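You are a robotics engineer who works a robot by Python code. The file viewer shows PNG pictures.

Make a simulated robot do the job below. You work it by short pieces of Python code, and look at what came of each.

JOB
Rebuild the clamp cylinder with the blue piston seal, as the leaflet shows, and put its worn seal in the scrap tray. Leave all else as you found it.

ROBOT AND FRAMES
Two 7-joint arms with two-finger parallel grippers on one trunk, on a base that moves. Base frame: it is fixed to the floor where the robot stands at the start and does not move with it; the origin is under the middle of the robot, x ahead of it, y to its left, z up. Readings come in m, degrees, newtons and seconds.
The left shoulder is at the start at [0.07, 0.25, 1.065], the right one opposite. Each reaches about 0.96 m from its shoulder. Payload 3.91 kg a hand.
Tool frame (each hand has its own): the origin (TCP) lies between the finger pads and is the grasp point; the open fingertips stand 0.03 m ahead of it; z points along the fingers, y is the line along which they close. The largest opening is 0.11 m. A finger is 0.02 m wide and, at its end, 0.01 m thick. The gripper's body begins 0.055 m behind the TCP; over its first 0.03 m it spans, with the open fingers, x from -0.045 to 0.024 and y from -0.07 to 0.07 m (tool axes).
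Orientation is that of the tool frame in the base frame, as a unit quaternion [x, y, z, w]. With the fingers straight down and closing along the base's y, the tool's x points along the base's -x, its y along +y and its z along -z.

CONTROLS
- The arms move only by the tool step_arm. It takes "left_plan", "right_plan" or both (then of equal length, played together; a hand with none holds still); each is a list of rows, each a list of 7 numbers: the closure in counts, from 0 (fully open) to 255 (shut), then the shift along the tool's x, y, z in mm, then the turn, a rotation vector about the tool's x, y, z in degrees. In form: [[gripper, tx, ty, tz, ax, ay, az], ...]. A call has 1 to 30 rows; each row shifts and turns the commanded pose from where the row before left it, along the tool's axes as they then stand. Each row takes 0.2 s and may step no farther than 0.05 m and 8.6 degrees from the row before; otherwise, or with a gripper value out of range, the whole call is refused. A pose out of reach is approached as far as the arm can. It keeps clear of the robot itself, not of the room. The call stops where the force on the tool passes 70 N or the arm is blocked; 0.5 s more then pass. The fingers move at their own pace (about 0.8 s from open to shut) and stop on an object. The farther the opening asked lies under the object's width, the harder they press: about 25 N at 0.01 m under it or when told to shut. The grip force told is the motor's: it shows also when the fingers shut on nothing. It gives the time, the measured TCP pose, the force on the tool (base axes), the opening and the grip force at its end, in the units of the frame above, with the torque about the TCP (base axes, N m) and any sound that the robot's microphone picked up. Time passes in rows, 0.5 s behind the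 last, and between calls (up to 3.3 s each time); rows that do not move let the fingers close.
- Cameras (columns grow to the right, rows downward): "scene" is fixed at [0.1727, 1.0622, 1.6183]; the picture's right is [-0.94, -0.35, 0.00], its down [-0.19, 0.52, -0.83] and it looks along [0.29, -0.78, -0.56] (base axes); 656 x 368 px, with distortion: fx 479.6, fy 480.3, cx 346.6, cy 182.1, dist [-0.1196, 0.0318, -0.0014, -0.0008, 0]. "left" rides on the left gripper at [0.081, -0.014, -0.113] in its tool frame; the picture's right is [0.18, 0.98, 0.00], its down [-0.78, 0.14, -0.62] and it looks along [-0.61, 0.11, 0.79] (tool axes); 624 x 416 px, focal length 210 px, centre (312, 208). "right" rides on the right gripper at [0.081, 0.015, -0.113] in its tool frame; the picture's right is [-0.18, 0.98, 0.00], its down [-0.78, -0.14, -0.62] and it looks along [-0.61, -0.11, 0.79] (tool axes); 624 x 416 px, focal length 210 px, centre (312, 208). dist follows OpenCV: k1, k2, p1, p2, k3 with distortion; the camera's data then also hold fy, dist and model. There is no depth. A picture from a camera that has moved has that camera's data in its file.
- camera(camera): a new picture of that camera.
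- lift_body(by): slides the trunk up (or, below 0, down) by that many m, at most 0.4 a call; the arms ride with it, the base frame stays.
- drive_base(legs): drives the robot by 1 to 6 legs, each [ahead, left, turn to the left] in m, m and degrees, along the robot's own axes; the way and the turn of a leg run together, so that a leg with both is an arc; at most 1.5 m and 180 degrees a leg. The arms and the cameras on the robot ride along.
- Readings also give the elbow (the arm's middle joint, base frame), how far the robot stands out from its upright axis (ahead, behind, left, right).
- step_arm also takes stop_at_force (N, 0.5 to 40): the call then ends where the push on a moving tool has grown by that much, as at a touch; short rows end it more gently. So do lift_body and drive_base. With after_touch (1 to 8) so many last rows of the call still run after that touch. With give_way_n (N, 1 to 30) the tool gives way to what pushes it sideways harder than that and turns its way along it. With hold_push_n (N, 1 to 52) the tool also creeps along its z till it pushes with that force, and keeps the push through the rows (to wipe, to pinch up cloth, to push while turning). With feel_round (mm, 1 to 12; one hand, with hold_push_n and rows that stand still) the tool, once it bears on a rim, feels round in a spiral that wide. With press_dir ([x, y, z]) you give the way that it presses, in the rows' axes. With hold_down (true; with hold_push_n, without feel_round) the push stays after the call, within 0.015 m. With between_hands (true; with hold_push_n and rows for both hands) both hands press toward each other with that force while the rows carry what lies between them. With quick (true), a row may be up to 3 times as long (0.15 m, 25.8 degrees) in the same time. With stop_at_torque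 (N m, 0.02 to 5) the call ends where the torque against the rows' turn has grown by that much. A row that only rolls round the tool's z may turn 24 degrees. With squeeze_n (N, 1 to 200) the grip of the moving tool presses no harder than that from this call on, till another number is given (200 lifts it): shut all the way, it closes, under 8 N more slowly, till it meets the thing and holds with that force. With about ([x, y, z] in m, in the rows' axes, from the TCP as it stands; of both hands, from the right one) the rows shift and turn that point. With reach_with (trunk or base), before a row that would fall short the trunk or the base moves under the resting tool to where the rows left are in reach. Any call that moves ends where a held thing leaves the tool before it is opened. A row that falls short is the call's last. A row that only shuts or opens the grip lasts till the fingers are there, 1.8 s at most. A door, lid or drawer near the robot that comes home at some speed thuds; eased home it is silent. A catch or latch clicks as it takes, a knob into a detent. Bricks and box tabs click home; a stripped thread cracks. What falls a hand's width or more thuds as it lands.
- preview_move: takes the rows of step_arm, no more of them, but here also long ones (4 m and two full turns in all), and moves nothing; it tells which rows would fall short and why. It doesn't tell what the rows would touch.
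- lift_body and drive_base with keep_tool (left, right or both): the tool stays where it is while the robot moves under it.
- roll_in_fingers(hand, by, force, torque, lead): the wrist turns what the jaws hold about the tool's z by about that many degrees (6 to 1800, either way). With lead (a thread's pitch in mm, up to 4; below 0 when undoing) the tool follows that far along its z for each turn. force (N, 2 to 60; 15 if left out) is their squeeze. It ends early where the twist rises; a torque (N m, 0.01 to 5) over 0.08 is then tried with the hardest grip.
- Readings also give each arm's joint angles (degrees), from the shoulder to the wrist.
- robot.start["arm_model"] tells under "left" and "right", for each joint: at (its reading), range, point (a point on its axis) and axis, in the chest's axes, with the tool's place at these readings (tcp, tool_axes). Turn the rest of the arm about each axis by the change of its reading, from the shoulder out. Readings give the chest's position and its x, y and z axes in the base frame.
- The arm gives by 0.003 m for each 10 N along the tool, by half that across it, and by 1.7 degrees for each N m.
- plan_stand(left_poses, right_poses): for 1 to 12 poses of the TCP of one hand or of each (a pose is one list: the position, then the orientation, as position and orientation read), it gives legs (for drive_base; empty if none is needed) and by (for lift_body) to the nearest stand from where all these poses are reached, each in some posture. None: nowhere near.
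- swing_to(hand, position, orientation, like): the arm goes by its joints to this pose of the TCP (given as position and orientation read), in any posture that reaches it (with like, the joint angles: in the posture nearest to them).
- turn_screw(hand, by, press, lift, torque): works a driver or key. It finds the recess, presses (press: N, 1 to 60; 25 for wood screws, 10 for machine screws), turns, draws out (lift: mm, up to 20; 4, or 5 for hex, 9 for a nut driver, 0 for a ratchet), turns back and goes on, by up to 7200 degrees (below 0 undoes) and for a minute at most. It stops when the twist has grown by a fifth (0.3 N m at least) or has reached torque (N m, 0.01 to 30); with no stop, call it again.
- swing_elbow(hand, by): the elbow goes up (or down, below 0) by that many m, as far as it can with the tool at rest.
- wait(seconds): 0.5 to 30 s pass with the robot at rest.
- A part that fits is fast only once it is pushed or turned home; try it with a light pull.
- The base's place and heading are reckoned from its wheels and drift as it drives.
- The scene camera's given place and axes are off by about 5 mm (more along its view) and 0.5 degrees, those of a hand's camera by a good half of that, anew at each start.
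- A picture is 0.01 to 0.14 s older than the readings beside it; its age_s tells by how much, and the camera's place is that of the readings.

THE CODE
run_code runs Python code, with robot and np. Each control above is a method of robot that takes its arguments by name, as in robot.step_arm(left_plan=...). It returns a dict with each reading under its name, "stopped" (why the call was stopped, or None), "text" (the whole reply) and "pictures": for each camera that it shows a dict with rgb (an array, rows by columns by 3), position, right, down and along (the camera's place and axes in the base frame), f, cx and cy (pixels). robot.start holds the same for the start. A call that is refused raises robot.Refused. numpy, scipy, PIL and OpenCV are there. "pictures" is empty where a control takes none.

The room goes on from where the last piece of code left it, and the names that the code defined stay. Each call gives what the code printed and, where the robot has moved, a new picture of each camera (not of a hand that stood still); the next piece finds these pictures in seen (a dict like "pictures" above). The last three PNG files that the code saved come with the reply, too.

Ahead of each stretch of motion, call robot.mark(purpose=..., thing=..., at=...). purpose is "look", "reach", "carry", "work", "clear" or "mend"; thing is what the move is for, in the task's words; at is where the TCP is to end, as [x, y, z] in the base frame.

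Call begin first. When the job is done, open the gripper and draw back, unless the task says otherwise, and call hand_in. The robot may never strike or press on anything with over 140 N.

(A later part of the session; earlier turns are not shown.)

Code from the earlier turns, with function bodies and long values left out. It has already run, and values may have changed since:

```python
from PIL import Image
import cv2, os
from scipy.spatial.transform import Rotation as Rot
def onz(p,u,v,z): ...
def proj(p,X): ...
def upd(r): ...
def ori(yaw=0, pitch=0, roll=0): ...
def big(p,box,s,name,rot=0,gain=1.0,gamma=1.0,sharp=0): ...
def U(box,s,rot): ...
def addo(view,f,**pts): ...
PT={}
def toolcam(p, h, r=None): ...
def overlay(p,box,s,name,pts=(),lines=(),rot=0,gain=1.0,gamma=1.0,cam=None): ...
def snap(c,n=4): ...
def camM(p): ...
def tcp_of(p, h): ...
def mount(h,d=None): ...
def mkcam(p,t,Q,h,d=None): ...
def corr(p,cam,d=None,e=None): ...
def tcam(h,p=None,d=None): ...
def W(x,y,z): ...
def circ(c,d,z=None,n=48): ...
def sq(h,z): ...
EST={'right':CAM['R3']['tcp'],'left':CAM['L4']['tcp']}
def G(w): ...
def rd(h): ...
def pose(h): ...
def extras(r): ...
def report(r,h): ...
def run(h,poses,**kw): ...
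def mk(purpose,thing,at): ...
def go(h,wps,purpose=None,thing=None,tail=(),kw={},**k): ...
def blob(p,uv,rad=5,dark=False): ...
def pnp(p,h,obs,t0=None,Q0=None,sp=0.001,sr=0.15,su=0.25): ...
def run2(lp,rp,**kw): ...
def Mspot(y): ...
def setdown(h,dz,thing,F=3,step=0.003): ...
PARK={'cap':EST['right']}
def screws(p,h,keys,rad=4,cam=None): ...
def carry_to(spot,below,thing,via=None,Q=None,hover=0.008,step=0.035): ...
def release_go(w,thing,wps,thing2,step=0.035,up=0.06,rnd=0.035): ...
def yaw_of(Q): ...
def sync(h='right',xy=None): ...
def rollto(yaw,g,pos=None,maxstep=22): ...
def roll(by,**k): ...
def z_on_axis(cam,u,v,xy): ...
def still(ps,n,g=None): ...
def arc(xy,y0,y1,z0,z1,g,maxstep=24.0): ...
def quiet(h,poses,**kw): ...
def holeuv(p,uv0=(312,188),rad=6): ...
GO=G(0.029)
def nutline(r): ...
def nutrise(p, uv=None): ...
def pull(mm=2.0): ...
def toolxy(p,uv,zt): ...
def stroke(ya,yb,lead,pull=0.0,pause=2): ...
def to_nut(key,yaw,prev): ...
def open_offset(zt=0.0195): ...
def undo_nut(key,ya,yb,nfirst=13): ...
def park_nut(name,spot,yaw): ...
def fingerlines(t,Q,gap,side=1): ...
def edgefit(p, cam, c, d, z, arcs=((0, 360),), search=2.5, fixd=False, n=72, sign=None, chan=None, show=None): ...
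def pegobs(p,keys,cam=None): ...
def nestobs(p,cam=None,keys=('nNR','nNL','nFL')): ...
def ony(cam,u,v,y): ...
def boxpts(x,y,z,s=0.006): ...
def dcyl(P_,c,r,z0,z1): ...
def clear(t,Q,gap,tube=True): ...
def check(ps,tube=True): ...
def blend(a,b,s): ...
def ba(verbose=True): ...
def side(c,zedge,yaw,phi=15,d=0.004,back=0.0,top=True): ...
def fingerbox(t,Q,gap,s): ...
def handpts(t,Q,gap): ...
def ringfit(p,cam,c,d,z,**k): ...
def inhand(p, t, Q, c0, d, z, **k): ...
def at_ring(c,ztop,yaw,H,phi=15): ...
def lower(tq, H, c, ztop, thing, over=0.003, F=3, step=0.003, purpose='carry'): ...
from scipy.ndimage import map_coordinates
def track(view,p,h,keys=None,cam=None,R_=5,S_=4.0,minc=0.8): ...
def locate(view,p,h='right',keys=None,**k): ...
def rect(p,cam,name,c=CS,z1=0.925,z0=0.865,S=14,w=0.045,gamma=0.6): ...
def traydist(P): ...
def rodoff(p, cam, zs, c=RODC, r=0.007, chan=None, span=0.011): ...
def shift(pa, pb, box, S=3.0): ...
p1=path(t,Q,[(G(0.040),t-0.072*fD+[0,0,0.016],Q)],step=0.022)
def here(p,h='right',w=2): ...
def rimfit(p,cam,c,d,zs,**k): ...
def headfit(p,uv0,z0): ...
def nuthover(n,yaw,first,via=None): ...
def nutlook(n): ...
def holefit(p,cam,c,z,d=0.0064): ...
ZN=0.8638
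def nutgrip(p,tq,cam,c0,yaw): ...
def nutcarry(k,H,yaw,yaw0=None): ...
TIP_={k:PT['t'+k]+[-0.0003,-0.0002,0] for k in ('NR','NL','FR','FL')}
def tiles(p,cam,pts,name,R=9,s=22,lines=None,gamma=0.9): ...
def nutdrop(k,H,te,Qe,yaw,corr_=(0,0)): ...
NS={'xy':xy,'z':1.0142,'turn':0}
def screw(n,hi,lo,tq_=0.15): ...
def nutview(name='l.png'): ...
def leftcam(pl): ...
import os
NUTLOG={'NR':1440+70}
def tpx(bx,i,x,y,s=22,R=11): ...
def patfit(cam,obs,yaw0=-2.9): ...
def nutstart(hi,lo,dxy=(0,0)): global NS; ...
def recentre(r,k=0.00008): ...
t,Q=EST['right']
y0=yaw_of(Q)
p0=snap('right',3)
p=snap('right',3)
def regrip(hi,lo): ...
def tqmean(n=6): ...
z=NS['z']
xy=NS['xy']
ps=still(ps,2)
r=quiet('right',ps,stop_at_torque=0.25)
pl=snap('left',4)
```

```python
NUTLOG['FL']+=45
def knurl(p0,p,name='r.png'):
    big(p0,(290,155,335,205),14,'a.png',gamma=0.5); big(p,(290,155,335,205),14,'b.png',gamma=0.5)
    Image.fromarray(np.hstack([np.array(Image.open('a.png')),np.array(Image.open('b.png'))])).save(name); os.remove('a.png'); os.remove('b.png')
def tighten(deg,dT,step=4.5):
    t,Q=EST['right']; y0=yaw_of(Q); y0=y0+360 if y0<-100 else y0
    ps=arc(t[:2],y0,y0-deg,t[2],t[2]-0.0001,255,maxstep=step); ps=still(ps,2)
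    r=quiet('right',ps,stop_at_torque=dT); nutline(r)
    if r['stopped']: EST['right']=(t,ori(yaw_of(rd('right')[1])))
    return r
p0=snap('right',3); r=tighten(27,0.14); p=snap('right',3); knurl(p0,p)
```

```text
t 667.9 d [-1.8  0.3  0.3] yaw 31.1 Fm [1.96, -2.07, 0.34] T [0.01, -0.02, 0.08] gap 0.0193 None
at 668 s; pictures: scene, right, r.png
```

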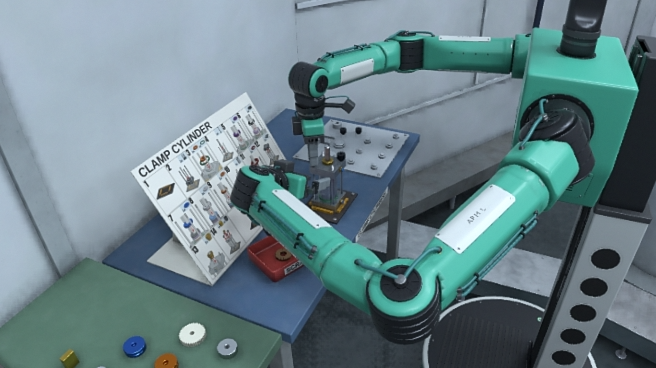

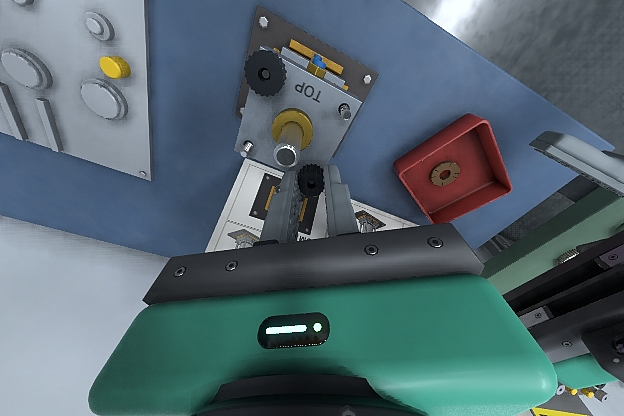

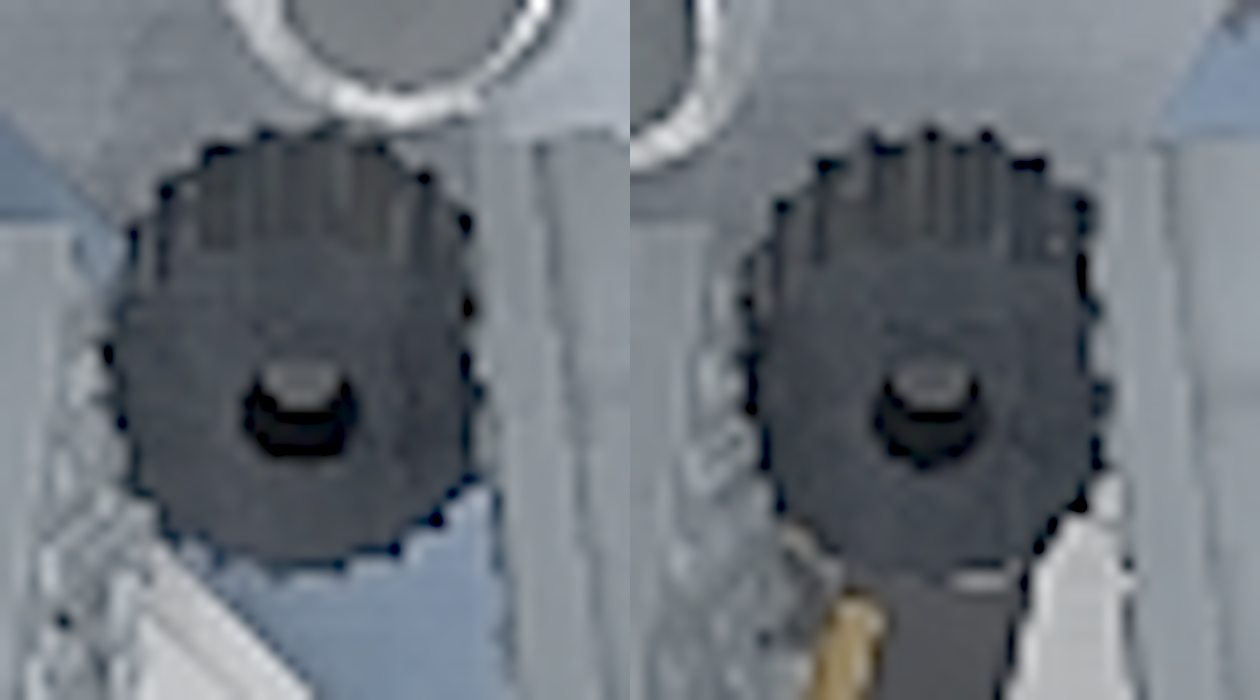

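```python
t,Q=EST['right']; xy=NS['xy']; y0=yaw_of(Q); ZD=1.0058
ps=[(GO,t,Q)]+arc(xy,y0,78,t[2],ZD,GO); ps=still(ps,1); ps+=[(255,np.r_[xy,ZD],ori(78))]*2
r=quiet('right',ps); nutline(r); p0=snap('right',4)
r=tighten(27,0.32); p1=snap('right',4)
knurl(p0,p1)
def toothphase(p,H=None):
    ct=tcam('right',p); zt=rd('right')[0][2]-0.990
    uv,cc,dd,e=holefit(p,ct,(0,-0.0004),zt); out=[]
    A=np.radians(np.arange(-50,50,0.5)); g=p['rgb'].astype(float).mean(2); prof=0
    for rr in (0.0097,0.0100,0.0103):
        X=np.c_[cc[0]+rr*np.cos(A),cc[1]+rr*np.sin(A),np.full(len(A),zt+0.0105)]; u=proj(ct,X); prof=prof+map_coordinates(g,[u[:,1],u[:,0]],order=3)
    prof=prof-np.polyval(np.polyfit(A,prof,3),A); w=np.hanning(len(A))
    return {n:(round(abs((prof*w*np.exp(1j*n*A)).sum())),round(float(np.degrees(np.angle((prof*w*np.exp(1j*n*A)).sum()))/n),1)) for n in (16,18,20,22,24)}
print(toothphase(p0),toothphase(p1))
```

```text
Traceback (most recent call last):
  File "code175", line 3, in <module>
    r=quiet('right',ps); nutline(r); p0=snap('right',4)
  File "code37", line 8, in quiet
    r=upd(robot.step_arm(**{h+'_plan':rows},**kw)); GR[h]=poses[-1][0]
          ~~~~~~~~~~~~~~^^^^^^^^^^^^^^^^^^^^^^^^^
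Refused: row 2 steps farther than a row can; nothing moved
at 668 s; pictures: scene
```

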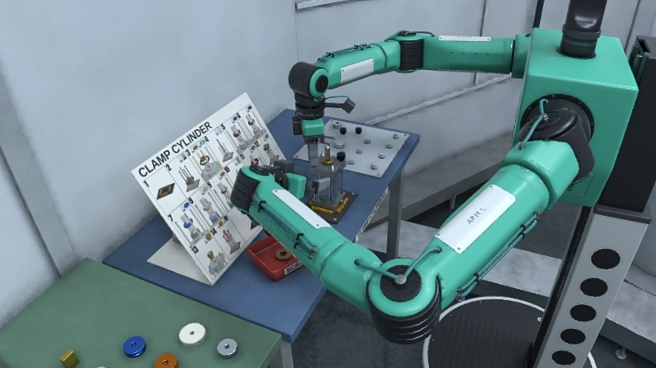

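```python
t,Q=EST['right']; xy=NS['xy']; y0=yaw_of(Q); ZD=1.0058
ps=[(GO,t,Q)]+arc(xy,y0,78,t[2],ZD,GO,maxstep=8.3); ps=still(ps,1); ps+=[(255,np.r_[xy,ZD],ori(78))]*2
r=quiet('right',ps); nutline(r); p0=snap('right',4)
r=tighten(27,0.32); p1=snap('right',4)
knurl(p0,p1)
def toothphase(p,H=None):
    ct=tcam('right',p); zt=p['read']['right_position'][2]-0.990
    uv,cc,dd,e=holefit(p,ct,(0,-0.0004),zt); out=[]
    A=np.radians(np.arange(-50,50,0.5)); g=p['rgb'].astype(float).mean(2); prof=0
    for rr in (0.0097,0.0100,0.0103):
        X=np.c_[cc[0]+rr*np.cos(A),cc[1]+rr*np.sin(A),np.full(len(A),zt+0.0105)]; u=proj(ct,X); prof=prof+map_coordinates(g,[u[:,1],u[:,0]],order=3)
    prof=prof-np.polyval(np.polyfit(A,prof,3),A); w=np.hanning(len(A))
    return {n:(round(abs((prof*w*np.exp(1j*n*A)).sum())),round(float(np.degrees(np.angle((prof*w*np.exp(1j*n*A)).sum()))/n),1)) for n in (16,18,20,22,24)}
print(toothphase(p0),toothphase(p1))
```

```text
t 670.7 d [-2.   1.6  0.4] yaw 78.1 Fm [0.82, 0.71, 0.24] T [0.04, 0.02, -0.01] gap 0.0193 None
t 673.6 d [-2.2  0.5 -0.1] yaw 51.4 Fm [2.23, -1.28, 0.33] T [-0.02, 0.01, 0.16] gap 0.0193 None
{16: (937, 1.0), 18: (651, 0.7), 20: (100, -1.8), 22: (449, -6.8), 24: (616, -6.4)} {16: (432, 0.9), 18: (235, 2.5), 20: (92, 8.6), 22: (259, -6.4), 24: (273, -5.3)}
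at 674 s; pictures: scene, right, r.png
```

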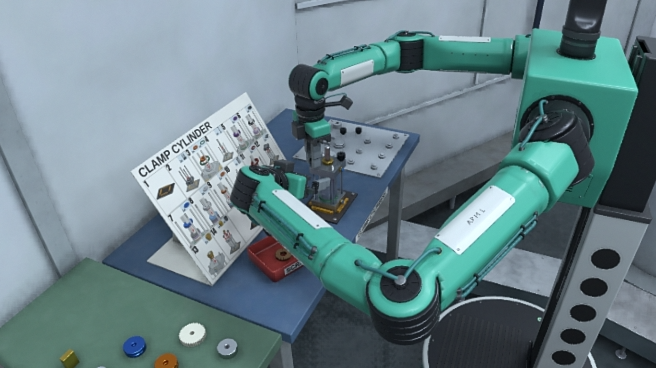

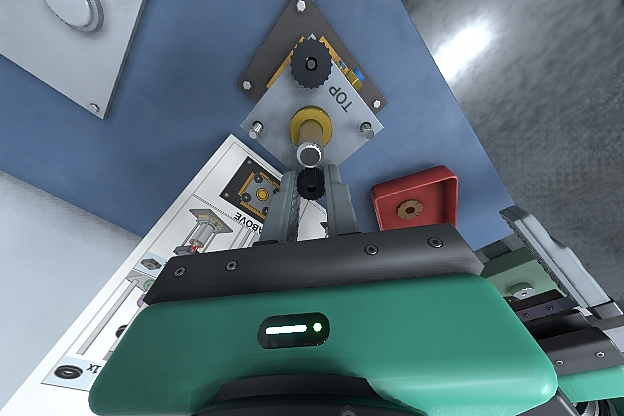

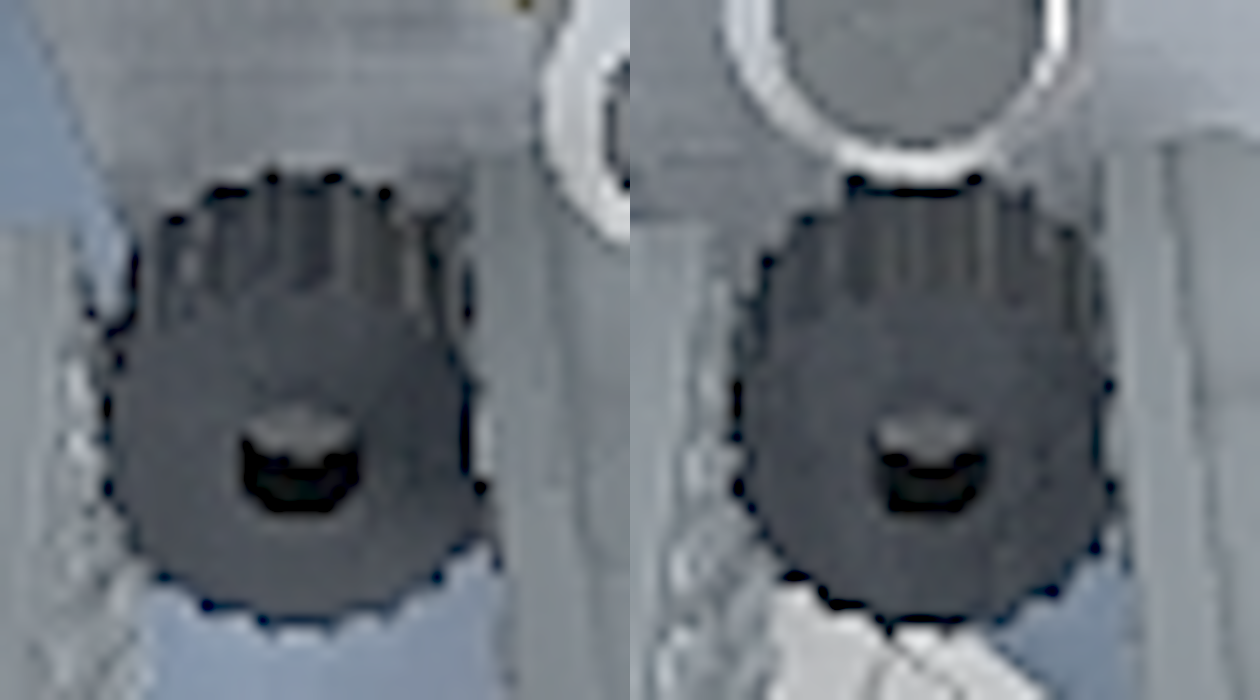

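```python
def unroll(p,cam,c,z,a0=0,a1=360,S=3):
    A=np.radians(np.arange(a0,a1,1/S)); R_=np.arange(0.0125,0.0075,-0.00005)
    X=np.stack([c[0]+R_[:,None]*np.cos(A),c[1]+R_[:,None]*np.sin(A),np.full((len(R_),len(A)),z)],-1)
    uv=proj(cam,X.reshape(-1,3)).reshape(len(R_),len(A),2).astype(np.float32)
    im=cv2.remap(p['rgb'],uv[...,0],uv[...,1],cv2.INTER_CUBIC); return (255*(im/255)**0.6).astype(np.uint8)
rows_=[]
for P_ in (p,p0,p1):
    t_,Q_=tcp_of(P_,'right'); cm=mkcam(P_,t_,Q_,'right')
    for k in ('FL','NR'):
        uv,cc,dd,e=holefit(P_,cm,onz(cm,*blob(P_,proj(cm,np.r_[TIP_[k][:2],0.990])[0]+([0,1] if k=='FL' else [0,0]),5,dark=True),0.990) if k=='FL' else TIP_[k],0.990)
        if k=='FL': cc=(t_+Q_.apply([0,-0.0004,0]))[:2]; cc=edgefit(P_,cm,cc,0.0202,0.990,arcs=((yaw_of(Q_)-55,yaw_of(Q_)+55),),fixd=True)[0]
        rows_.append((k,unroll(P_,cm,cc,0.990,-90,270)))
Image.fromarray(np.vstack([r_ for k,r_ in rows_ if k=='FL']+[r_ for k,r_ in rows_ if k=='NR'])).save('r.png')
```

```text
at 674 s; pictures: r.png
```

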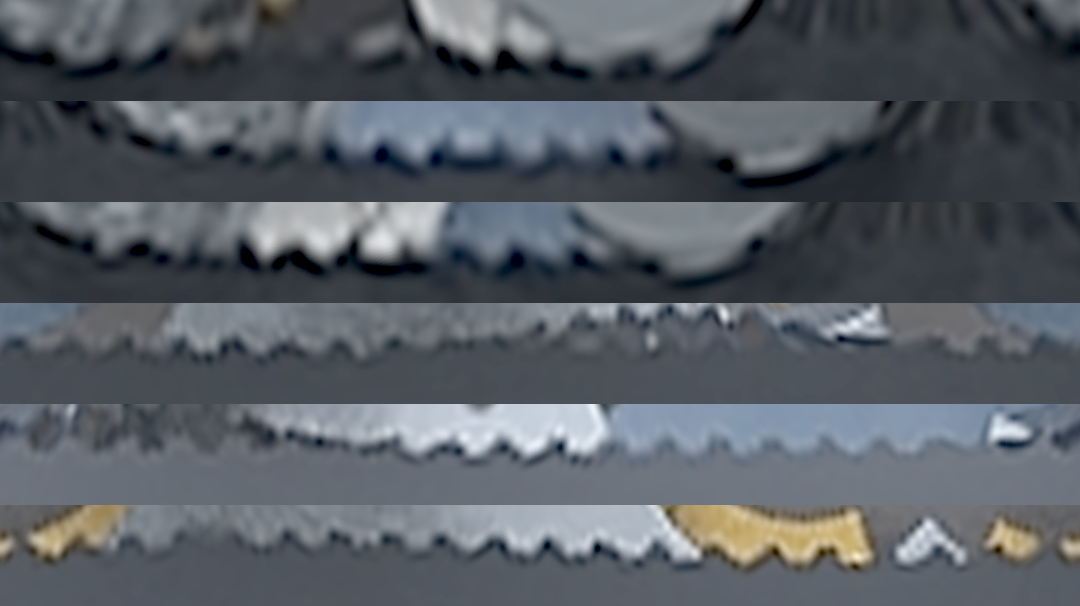

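```python
p1=snap('right',6); r=tighten(27,0.2); p2=snap('right',6); knurl(p1,p2)
def phase_in_hand(p,n=20):
    ct=tcam('right',p); zt=0.0158 if p['read']['right_position'][2]<1.009 else 0.0215
    g=p['rgb'].astype(float).mean(2); out=[]
    for a0,a1,z in ((125,235,zt),(-50,50,zt+0.0105)):
        A=np.radians(np.arange(a0,a1,1.0)); R_=np.arange(0.0085,0.012,0.00005); cc=np.array([0.0,-0.0005])
        X=np.stack([cc[0]+R_[:,None]*np.cos(A),cc[1]+R_[:,None]*np.sin(A),np.full((len(R_),len(A)),z)],-1)
        u=proj(ct,X.reshape(-1,3)); v=map_coordinates(g,[u[:,1],u[:,0]],order=3).reshape(len(R_),len(A))
        lo=v[:8].mean(0); hi=v[-8:].mean(0); fr=np.clip((v-lo)/np.maximum(hi-lo,15),0,1); rad=(1-fr).sum(0)*0.05; w=np.clip(hi-lo,0,40)/40*np.hanning(len(A))**0.5
        B=np.c_[np.cos(n*A),np.sin(n*A),np.vander(A-A.mean(),5)]; c=np.linalg.lstsq(B*w[:,None],rad*w,rcond=None)[0]
        out.append((round(float(np.hypot(*c[:2])),2),round(float(np.degrees(np.arctan2(c[1],c[0]))/n),1)))
    return out
for P_ in (p0,p1,p2): print(round(yaw_of(Rot.from_quat(P_['read']['right_orientation'])),1),phase_in_hand(P_))
```

```text
t 675.3 d [-2.2  0.3  0.1] yaw 24.0 Fm [0.7, -2.6, 0.04] T [-0.07, 0.04, 0.13] gap 0.019 None
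78.1 [(0.45, 1.3), (0.14, 6.5)]
51.4 [(0.37, 4.9), (0.03, -6.9)]
24.0 [(0.35, -4.0), (0.22, -2.4)]
at 675 s; pictures: scene, right, r.png
```

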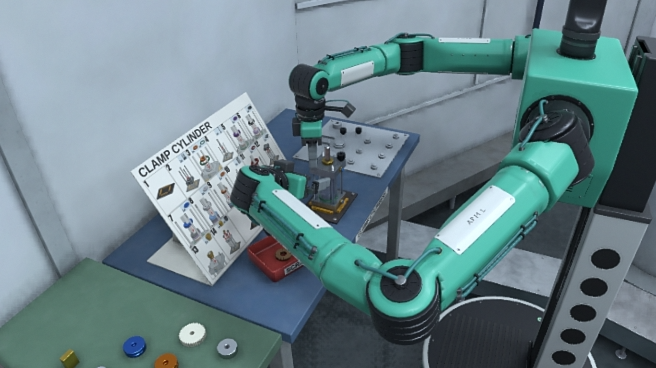

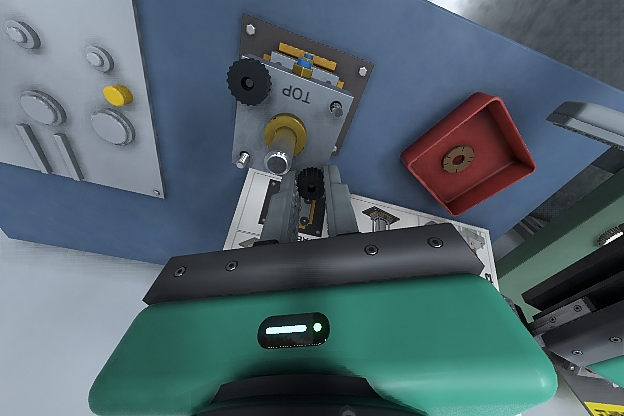

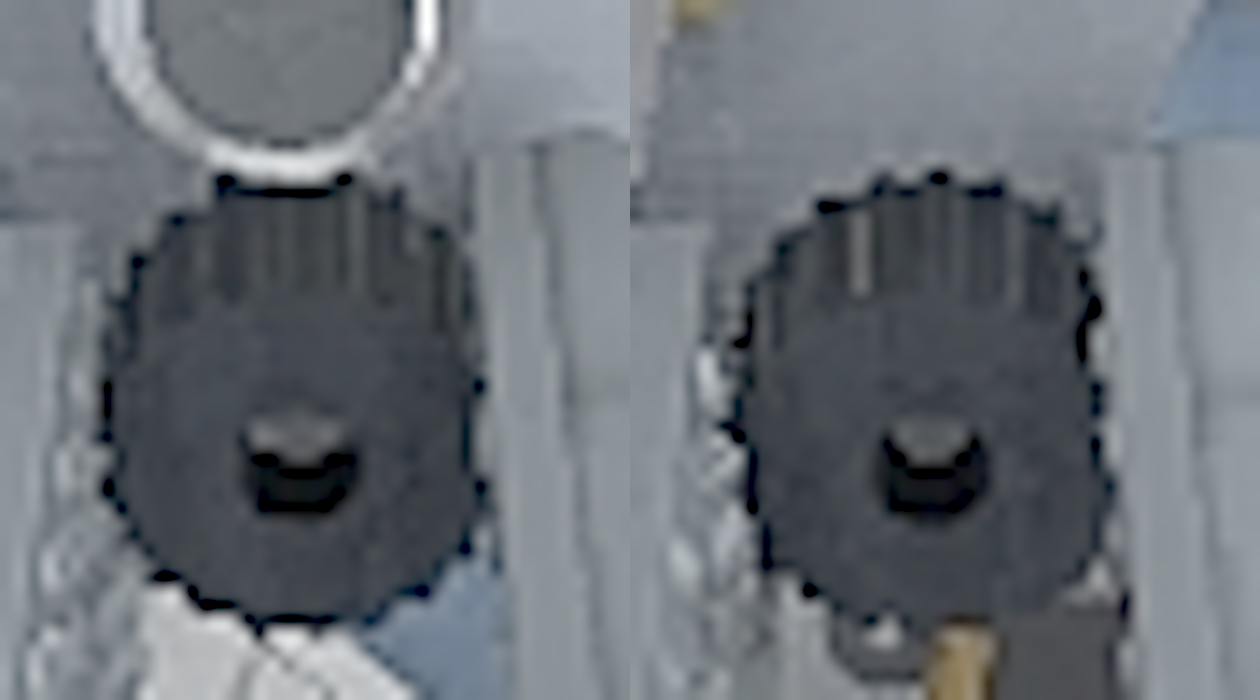

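```python
t,Q=EST['right']; t=np.array([0.6093,0.1336,1.0058]); EST['right']=(t,Q)
mk('clear','thumb nut',t+[0,0,0.06]); run('right',[(GO,t,Q)])
r=nuthover('n3',192,False)
p,tq,cam=nutlook('n3'); print(tq[0], r['right_joint angles'])
c0=onz(cam,*blob(p,proj(cam,np.r_[PARK['n3'][0][:2],ZN])[0],5,dark=True),ZN); print(c0)
overlay(p,(260,120,370,230),8,'r.png',cam=cam,gamma=0.6,lines=[circ(c0,0.02,ZN),circ(c0,0.0064,ZN)])
pl=snap('left',5); PL_2=pl; rect(pl,leftcam(pl),'l.png',z1=1.0,z0=0.94,S=12,w=0.045)
```

```text
right t=675.9 read [0.6082 0.135  1.0067] d_est(mm) [-1.1  1.4  0.9] drot [-0.56 -0.12  0.13] F [0.0, 0.7, -0.5] T [-0.02, -0.02, 0.01] gap 0.0293 grip 0.0 stopped None
{'f_rod': (20, 2), 'f_table': (37, 23)}
26
right t=682.2 read [ 0.6341 -0.2844  0.9092] d_est(mm) [-0.9  0.6  5.2] drot [-0.47  0.07 -0.18] F [0.4, 0.7, -0.1] T [-0.01, -0.02, 0.0] gap 0.034 grip 0.1 stopped None
doubt B1 0.009178867309703019 0.13797772895945054
doubt B3 0.011794911840473618 1.1415390380455037
['B2', 'C1', 'C2']
pnp d(mm) [-1.47  1.31 -0.23] drot [-0.16  0.05 -0.15] sd [0.41 0.33 0.55] res [-0.   0.   0.2 -0.5 -0.2  0.6]
[ 0.6341 -0.284   0.9064] [78.4, 46.7, -86.5, 91.1, 81.6, -85.4, -147.4]
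[ 0.6345 -0.2838  0.8638]
tracked ['jNL', 'kNL', 'nNR', 'cNL', 'bNL', 'nFL']
pnp d(mm) [-0.02  1.52  1.41] drot [-0.04 -0.18 -0.04] sd [0.49 0.96 0.64] res [-0.8 -0.3 -0.1 -0.1 -0.1  0.2  0.9  0.1 -0.4 -0.1  0.8  0.4]
  true-est mm [-0.2  2.7  1.8] rot [-0.17 -0.25  0.03]
at 682 s; pictures: scene, right, r.png, l.png
```

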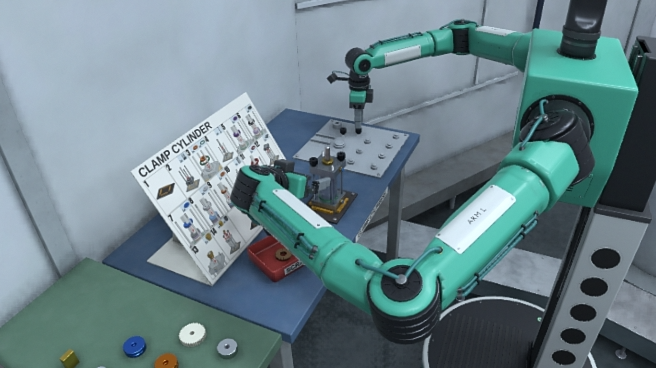

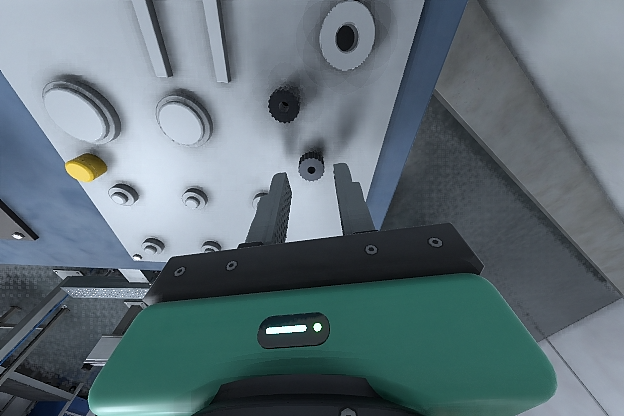

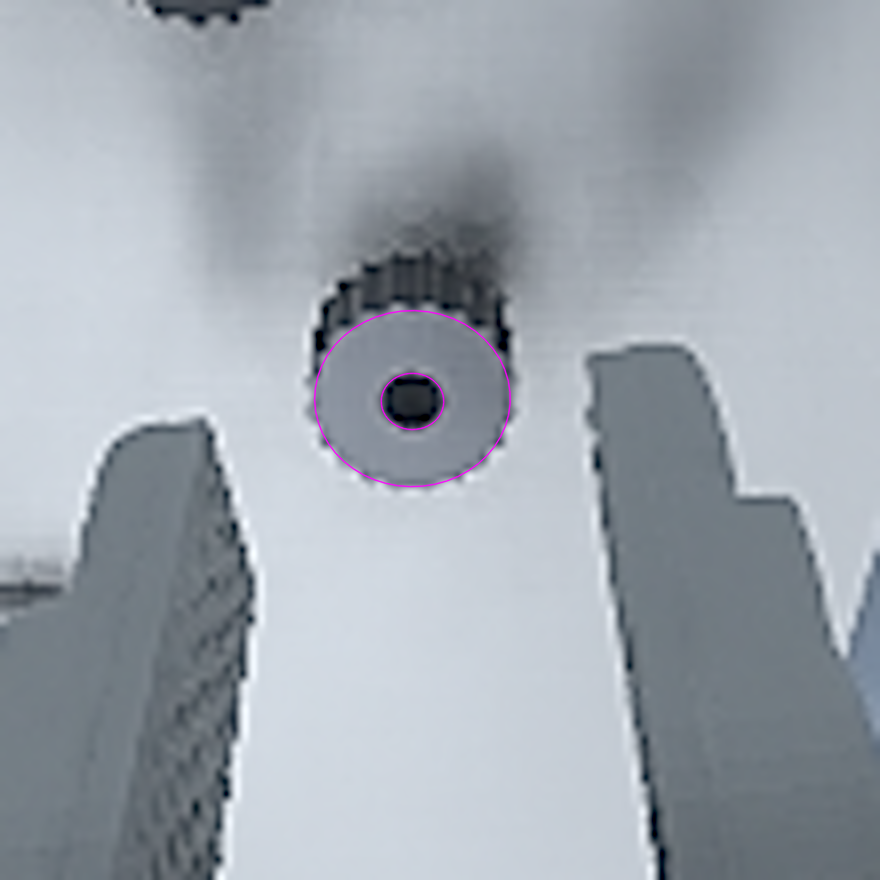

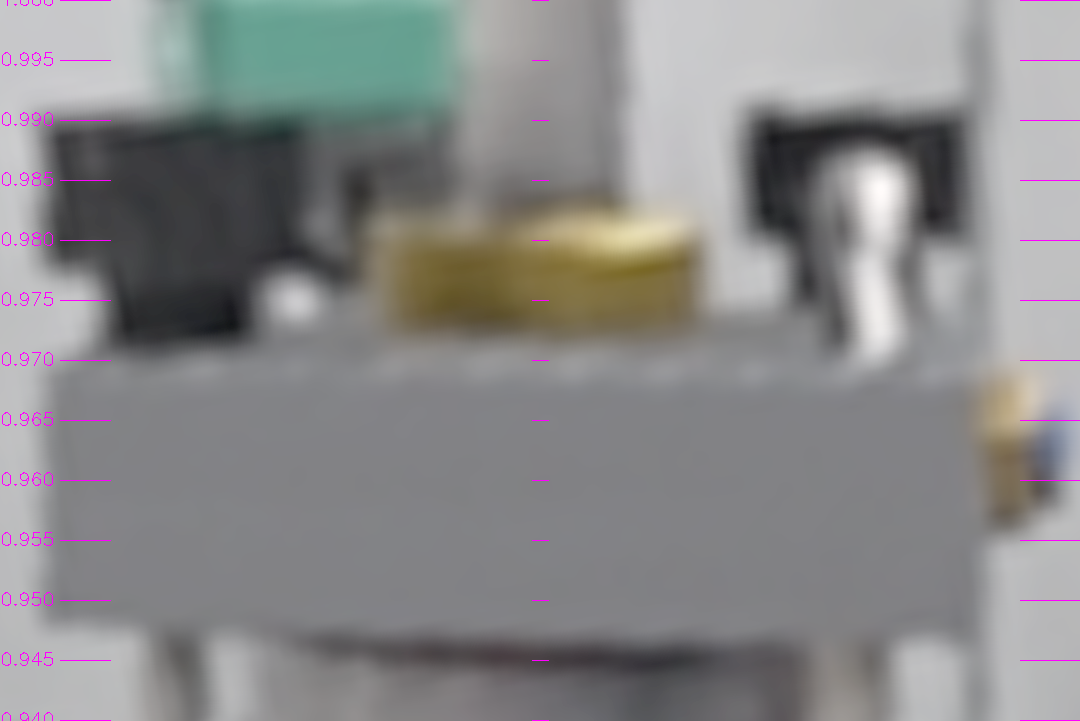

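```python
print(tcp_of(p,'right')[0],p['read']['right_position'])
te,Qe=tcp_of(p,'right'); cam=mkcam(p,*tq,'right')
obs=pegobs(p,['A1','A2','B1','B2','C1','C2'],cam); print([k for k,_ in obs])
tq=pnp(p,'right',obs,te,Qe,sp=0.002); print(tq[0]); cam=mkcam(p,*tq,'right')
uv,cc,dd,e=holefit(p,cam,c0,ZN); print(cc,dd,e, edgefit(p,cam,cc,0.0202,ZN,arcs=((110,270),)))
overlay(p,(40,60,340,270),4,'r.png',cam=cam,lines=[circ(PT[k],{'C1':0.0375,'C2':0.0306}.get(k,0.0114)) for k in ('A1','A2','B1','B2','B3','C1','C2')])
```

```text
[ 0.6359 -0.2854  0.9079] [0.6341, -0.2844, 0.9092]
doubt A1 0.01101226187467126 0.3151421782326501
doubt A2 0.009594213225895624 0.44043902972168336
doubt B1 0.00912868970142201 0.14793461637784883
['B2', 'C1', 'C2']
pnp d(mm) [-2.    1.62 -1.31] drot [-0.14  0.   -0.14] sd [0.41 0.34 0.62] res [ 0.1  0.   0.1 -0.5 -0.2  0.5]
[ 0.6339 -0.2838  0.9066]
[ 0.6342 -0.2836] 0.006369317054902877 0.07659845650249417 (array([ 0.6344, -0.2838]), np.float64(0.020960833010006872), 0.178369641418394)
at 682 s; pictures: r.png
```

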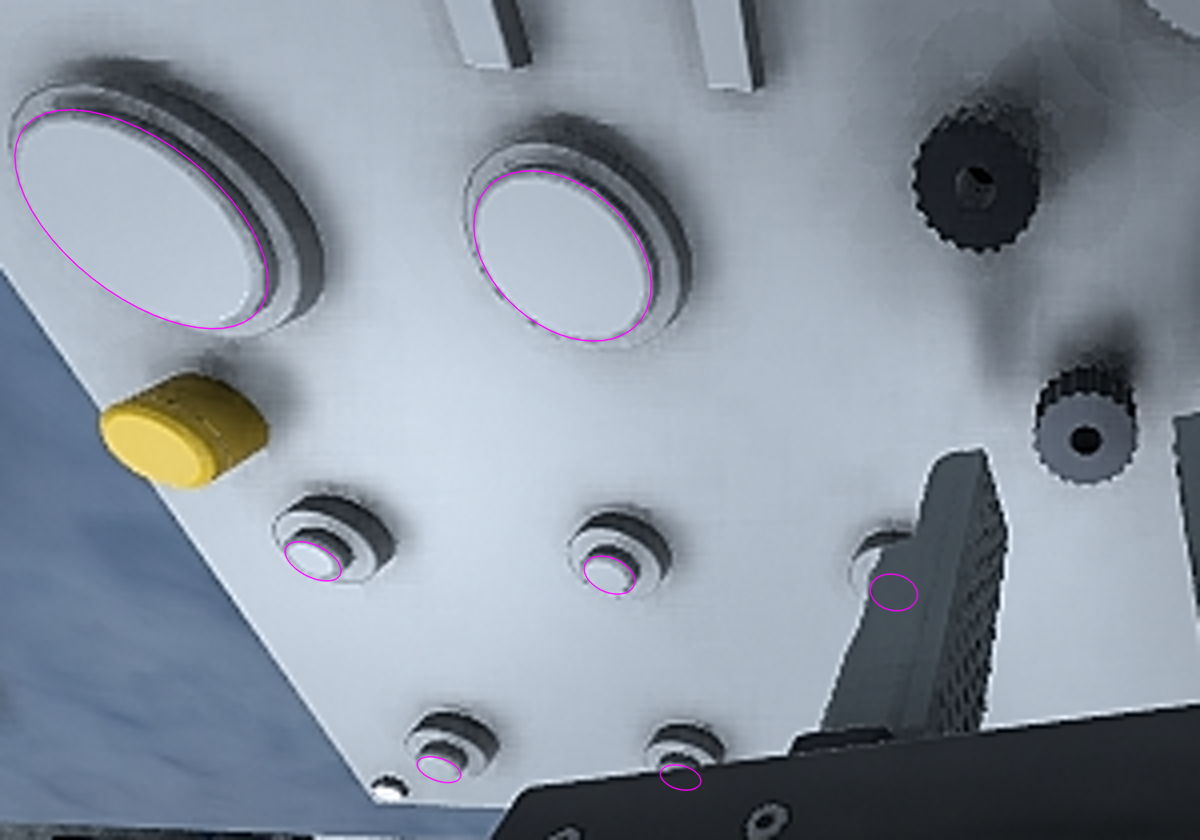

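```python
tq=(np.r_[tq[0][:2],0.907],tq[1]); cam=mkcam(p,*tq,'right')
pN,HN,uvN=nutgrip(p,tq,cam,c0,192)
r=nutcarry('FR',HN,192)
p=snap('right',5); pl=snap('left',4); te,Qe=here(p); cam=mkcam(p,te,Qe,'right'); print(te)
overlay(p,(220,110,390,245),6,'r.png',cam=cam,gamma=0.8,pts=list(TIP_.values())+[PT['rod']])
rect(pl,leftcam(pl),'l.png',z1=1.02,z0=0.965,S=12,w=0.045)
ks=['FR','NR','FL','NL']
bx=tiles(p,cam,[TIP_[k]-[0,0,0.004 if k!='FR' else 0.014] for k in ks],'r2.png',R=11,s=22,lines=[[circ(TIP_[k],0.005),circ(TIP_[k],0.005,0.9715)] if k in('FR','NL') else [circ(TIP_[k],0.0064,0.990)] for k in ks])
```

```text
nut [ 0.634  -0.2837] 0.0064 0.08
right t=684.0 read [ 0.6346 -0.284   0.8859] d_est(mm) [0.5 0.  1.9] drot [-0.33 -0.15  0.17] F [-0.5, -0.7, 0.2] T [0.0, 0.01, -0.01] gap 0.0195 grip 24.4 stopped None
pnp d(mm) [-0.7   0.52 -0.8 ] drot [-0.22  0.31 -0.02] sd [0.35 0.46 0.7 ] res [-0.1  0.6  0.6 -0.8 -0.4  0.1]
in hand [-0.71 -0.44 20.57] [311.1515 185.2942] 0.0065 0.07
clear of rod 0.0064 16
right t=687.6 read [0.6056 0.0804 1.0282] d_est(mm) [-1.5 -0.3 -1.9] drot [-0.46 -0.05  0.06] F [0.8, -0.5, 0.2] T [0.05, 0.01, 0.0] gap 0.0195 grip 25.0 stopped None
[0.6074 0.0804 1.0289]
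tracked ['jNL', 'kNL', 'nNR', 'cNL', 'bNL', 'nFL']
pnp d(mm) [0.09 1.65 1.45] drot [-0.02 -0.15 -0.03] sd [0.49 0.98 0.65] res [-0.6 -0.3 -0.2 -0.1 -0.   0.3  0.9  0.1 -0.5 -0.2  0.8  0.3]
  true-est mm [0.  2.9 1.8] rot [-0.16 -0.22  0.04]
at 688 s; pictures: scene, right, r.png, l.png, r2.png
```

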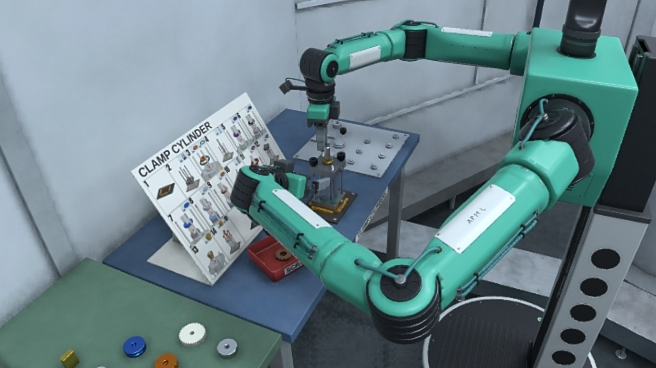

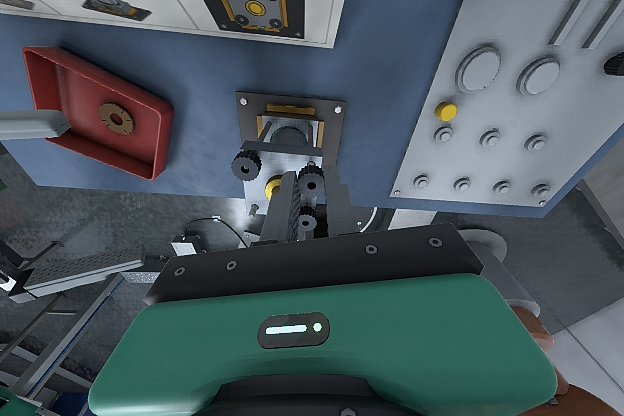

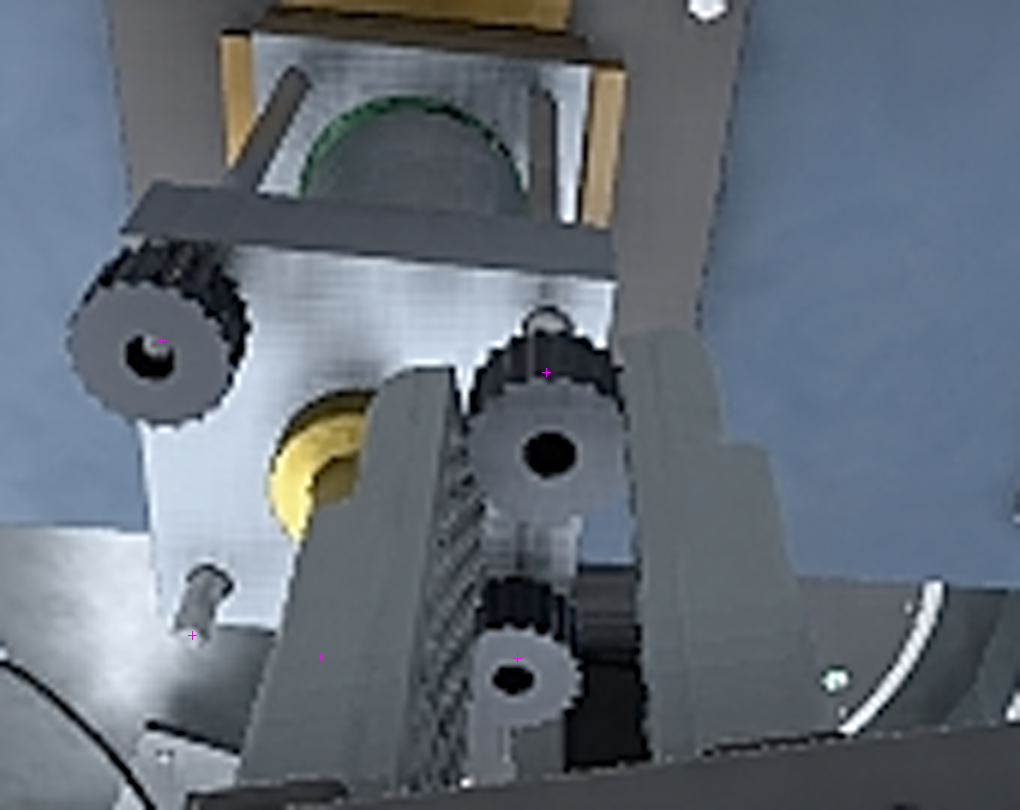

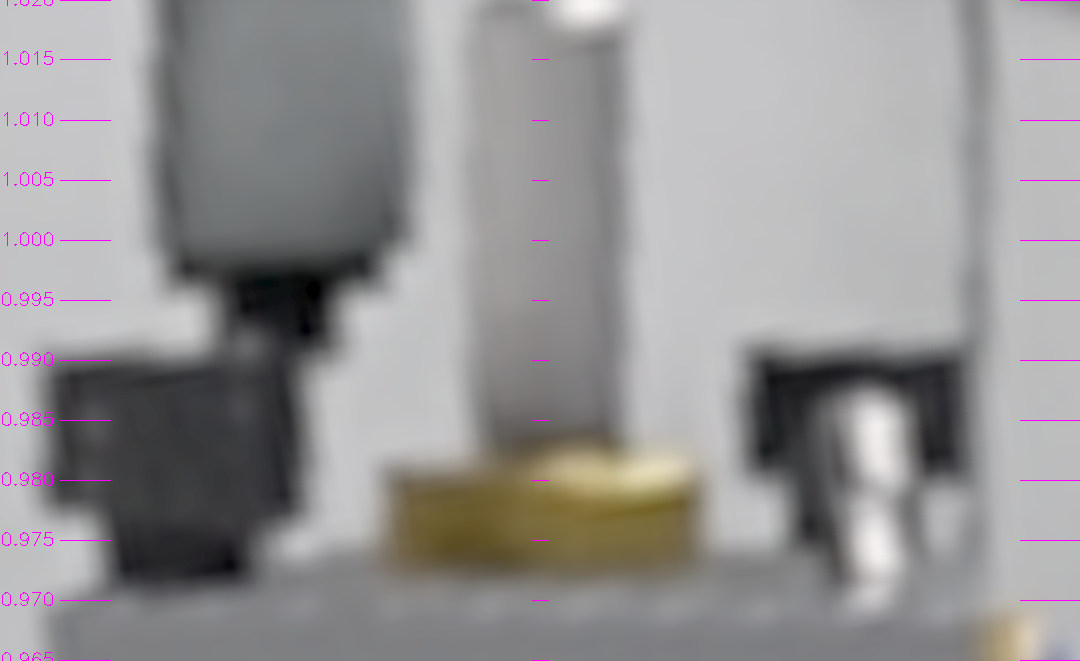

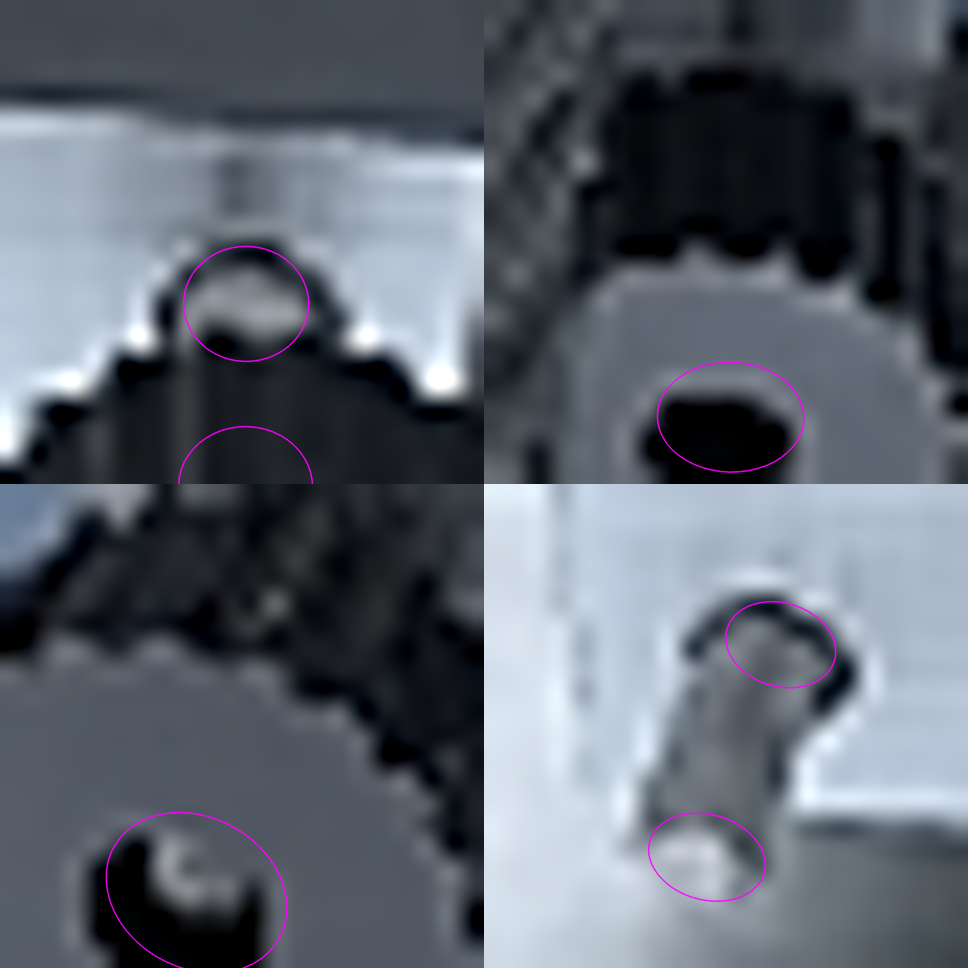

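```python
u_=U((220,110,390,245),6,0)
uvF=holefit(p,cam,onz(cam,*u_(150,357),0.990),0.990)[0]; uvR=holefit(p,cam,onz(cam,*u_(514,678),0.990),0.990)[0]; print(uvF,uvR)
pat,x_=patfit(cam,[('FL',0.9903,uvF,0.2),('NR',0.9903,uvR,0.2),('NL',0.9865,tpx(bx,3,695,866),0.3),('FR',0.9715,tpx(bx,0,247,328),0.3)],yaw0=-3.7)
print(pat,'nut',te+Qe.apply(HN+[0,0,0.0175]),te+Qe.apply(np.array([-0.0004,HN[1],0.0375])))
rodoff(p,cam,np.arange(0.89,0.925,0.001),c=pat['FR'],r=0.0025,span=0.006)
```

```text
[244.5319 169.174 ] [305.0862 222.8674]
pattern [0.5818 0.109 ] yaw -4.01 dz 1.13 res/sd [ 1.  -0.2  0.1 -0.3 -0.7  0.9 -1.2 -0.2  1.1 -0.2]
{'NR': array([0.554 , 0.0848, 0.9876]), 'NL': array([0.5577, 0.1367, 0.9876]), 'FR': array([0.6059, 0.0812, 0.9876]), 'FL': array([0.6095, 0.1331, 0.9876])} nut [0.6067 0.0805 0.9909] [0.6069 0.0805 0.9914]
  edges mm -2.35 3.3 mid 0.47 lat [-0.02  1.  ]
at 688 s; pictures: none, as the robot has not moved
```

```python
TIP_.update({k:np.r_[v[:2],0.9865] for k,v in pat.items()})
te=te-[0,0,0.0008]
r=nutdrop('FR',HN,te,Qe,192,(-0.0001,0.0002))
p_prev=p; p=snap('right',4); pl=snap('left',4); te,Qe=here(p); cam=mkcam(p,te,Qe,'right'); print(te)
rect(pl,leftcam(pl),'l.png',z1=1.01,z0=0.96,S=12,w=0.045)
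```

```text
nut bottom [0.6066 0.0805 0.9916] shift [-0.84  0.93  0.  ]
right t=689.3 read [0.6055 0.0817 1.0153] d_est(mm) [-1.   0.4  6.4] drot [-0.44 -0.16 -0.07] F [2.4, -1.8, -0.1] T [-0.02, 0.01, -0.03] gap 0.0195 grip 25.2 stopped stopped in row 6 (right hand): the force on the tool changed by as much as was asked; the commanded pose now lies on the row's line, as far along as the tool got
  >> ["stopped in row 6 (right hand): the force on the tool changed by as much as was asked; the commanded pose now lies on the row's line, as far along as the tool got"]
seat TCP 1.0084 got 1.0153
[0.6073 0.0809 1.0155]
tracked ['jNL', 'kNL', 'nNR', 'cNL', 'bNL', 'nFL']
pnp d(mm) [0.11 1.71 1.44] drot [-0.02 -0.11 -0.01] sd [0.47 0.98 0.65] res [-0.7 -0.2 -0.1 -0.  -0.1  0.2  0.9  0.1 -0.3 -0.1  0.8  0.2]
  true-est mm [-0.   3.1  1.6] rot [-0.16 -0.2   0.03]
at 689 s; pictures: scene, right, l.png
```

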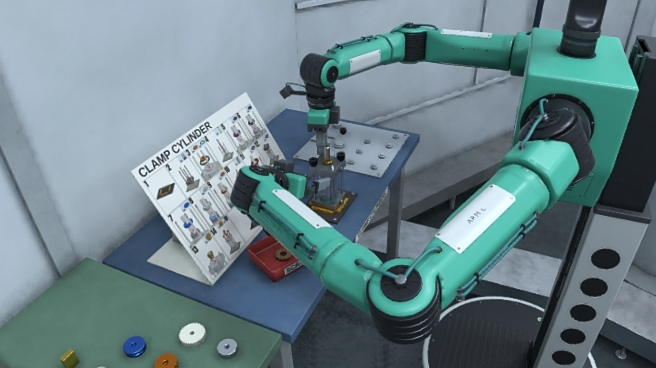

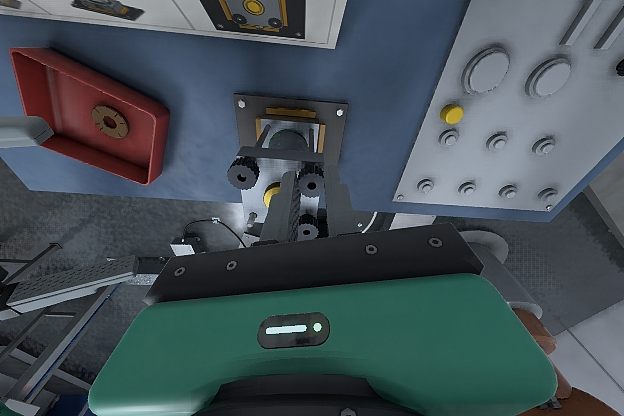

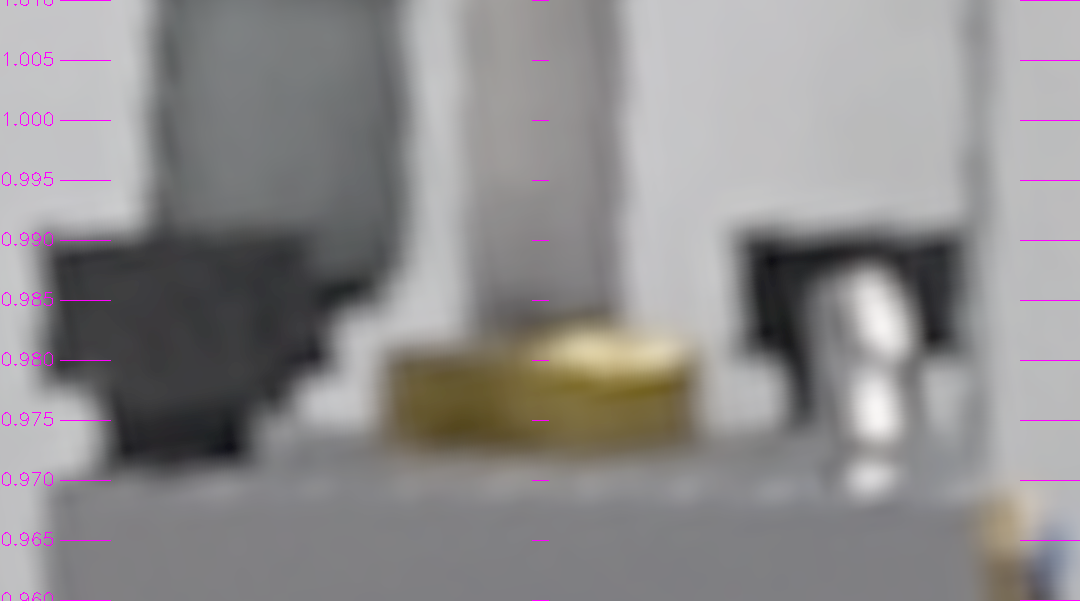

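```python
ZMIN=1.0114
EST['right']=(np.r_[EST['right'][0][:2],1.015],EST['right'][1])
r=nutstart(192,72,(0.0002,-0.0002)); recentre(r)
for i in range(5):
    if r['stopped']: break
    r=screw(2,192,72,0.12); recentre(r)
print(NS); pl=snap('left',4); rect(pl,leftcam(pl),'l.png',z1=1.0,z0=0.94,S=12,w=0.045)
p=snap('right',3); big(p,(230,90,400,245),6,'r.png',gamma=0.7)
```

```text
t 690.9 d [-1.2  0.7  1.6] yaw 71.9 Fm [2.27, -1.83, 4.08] T [-0.08, -0.04, 0.01] gap 0.0192 None
t 699.4 d [-1.3  1.7 -0.3] yaw 71.9 Fm [1.73, 1.2, -0.19] T [0.01, 0.04, -0.01] gap 0.0197 None
t 706.5 d [-1.5  1.8  0.3] yaw 71.8 Fm [-0.1, -1.3, 3.63] T [-0.04, -0.06, 0.02] gap 0.0197 None
t 714.0 d [-1.6  1.4  0.5] yaw 71.9 Fm [1.89, 1.55, 2.78] T [0.01, 0.04, -0.01] gap 0.0189 None
t 721.8 d [-0.6  2.1  0.6] yaw 71.9 Fm [-0.8, -2.64, 0.51] T [-0.02, 0.0, 0.0] gap 0.02 None
t 729.3 d [-1.4  0.2  0.5] yaw 71.9 Fm [1.56, 1.08, 1.34] T [0.05, -0.03, 0.0] gap 0.02 None
{'xy': array([0.6073, 0.081 ]), 'z': 1.0114, 'turn': 1320}
tracked ['jNL', 'kNL', 'nNR', 'cNL', 'bNL', 'nFL']
pnp d(mm) [0.03 1.96 0.98] drot [-0.03 -0.16 -0.04] sd [0.49 1.   0.64] res [-0.7 -0.2 -0.1 -0.2 -0.1  0.2  1.   0.2 -0.4 -0.1  0.8  0.3]
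  true-est mm [-0.1  3.5  1.8] rot [-0.17 -0.24  0.04]
at 729 s; pictures: scene, right, l.png, r.png
```

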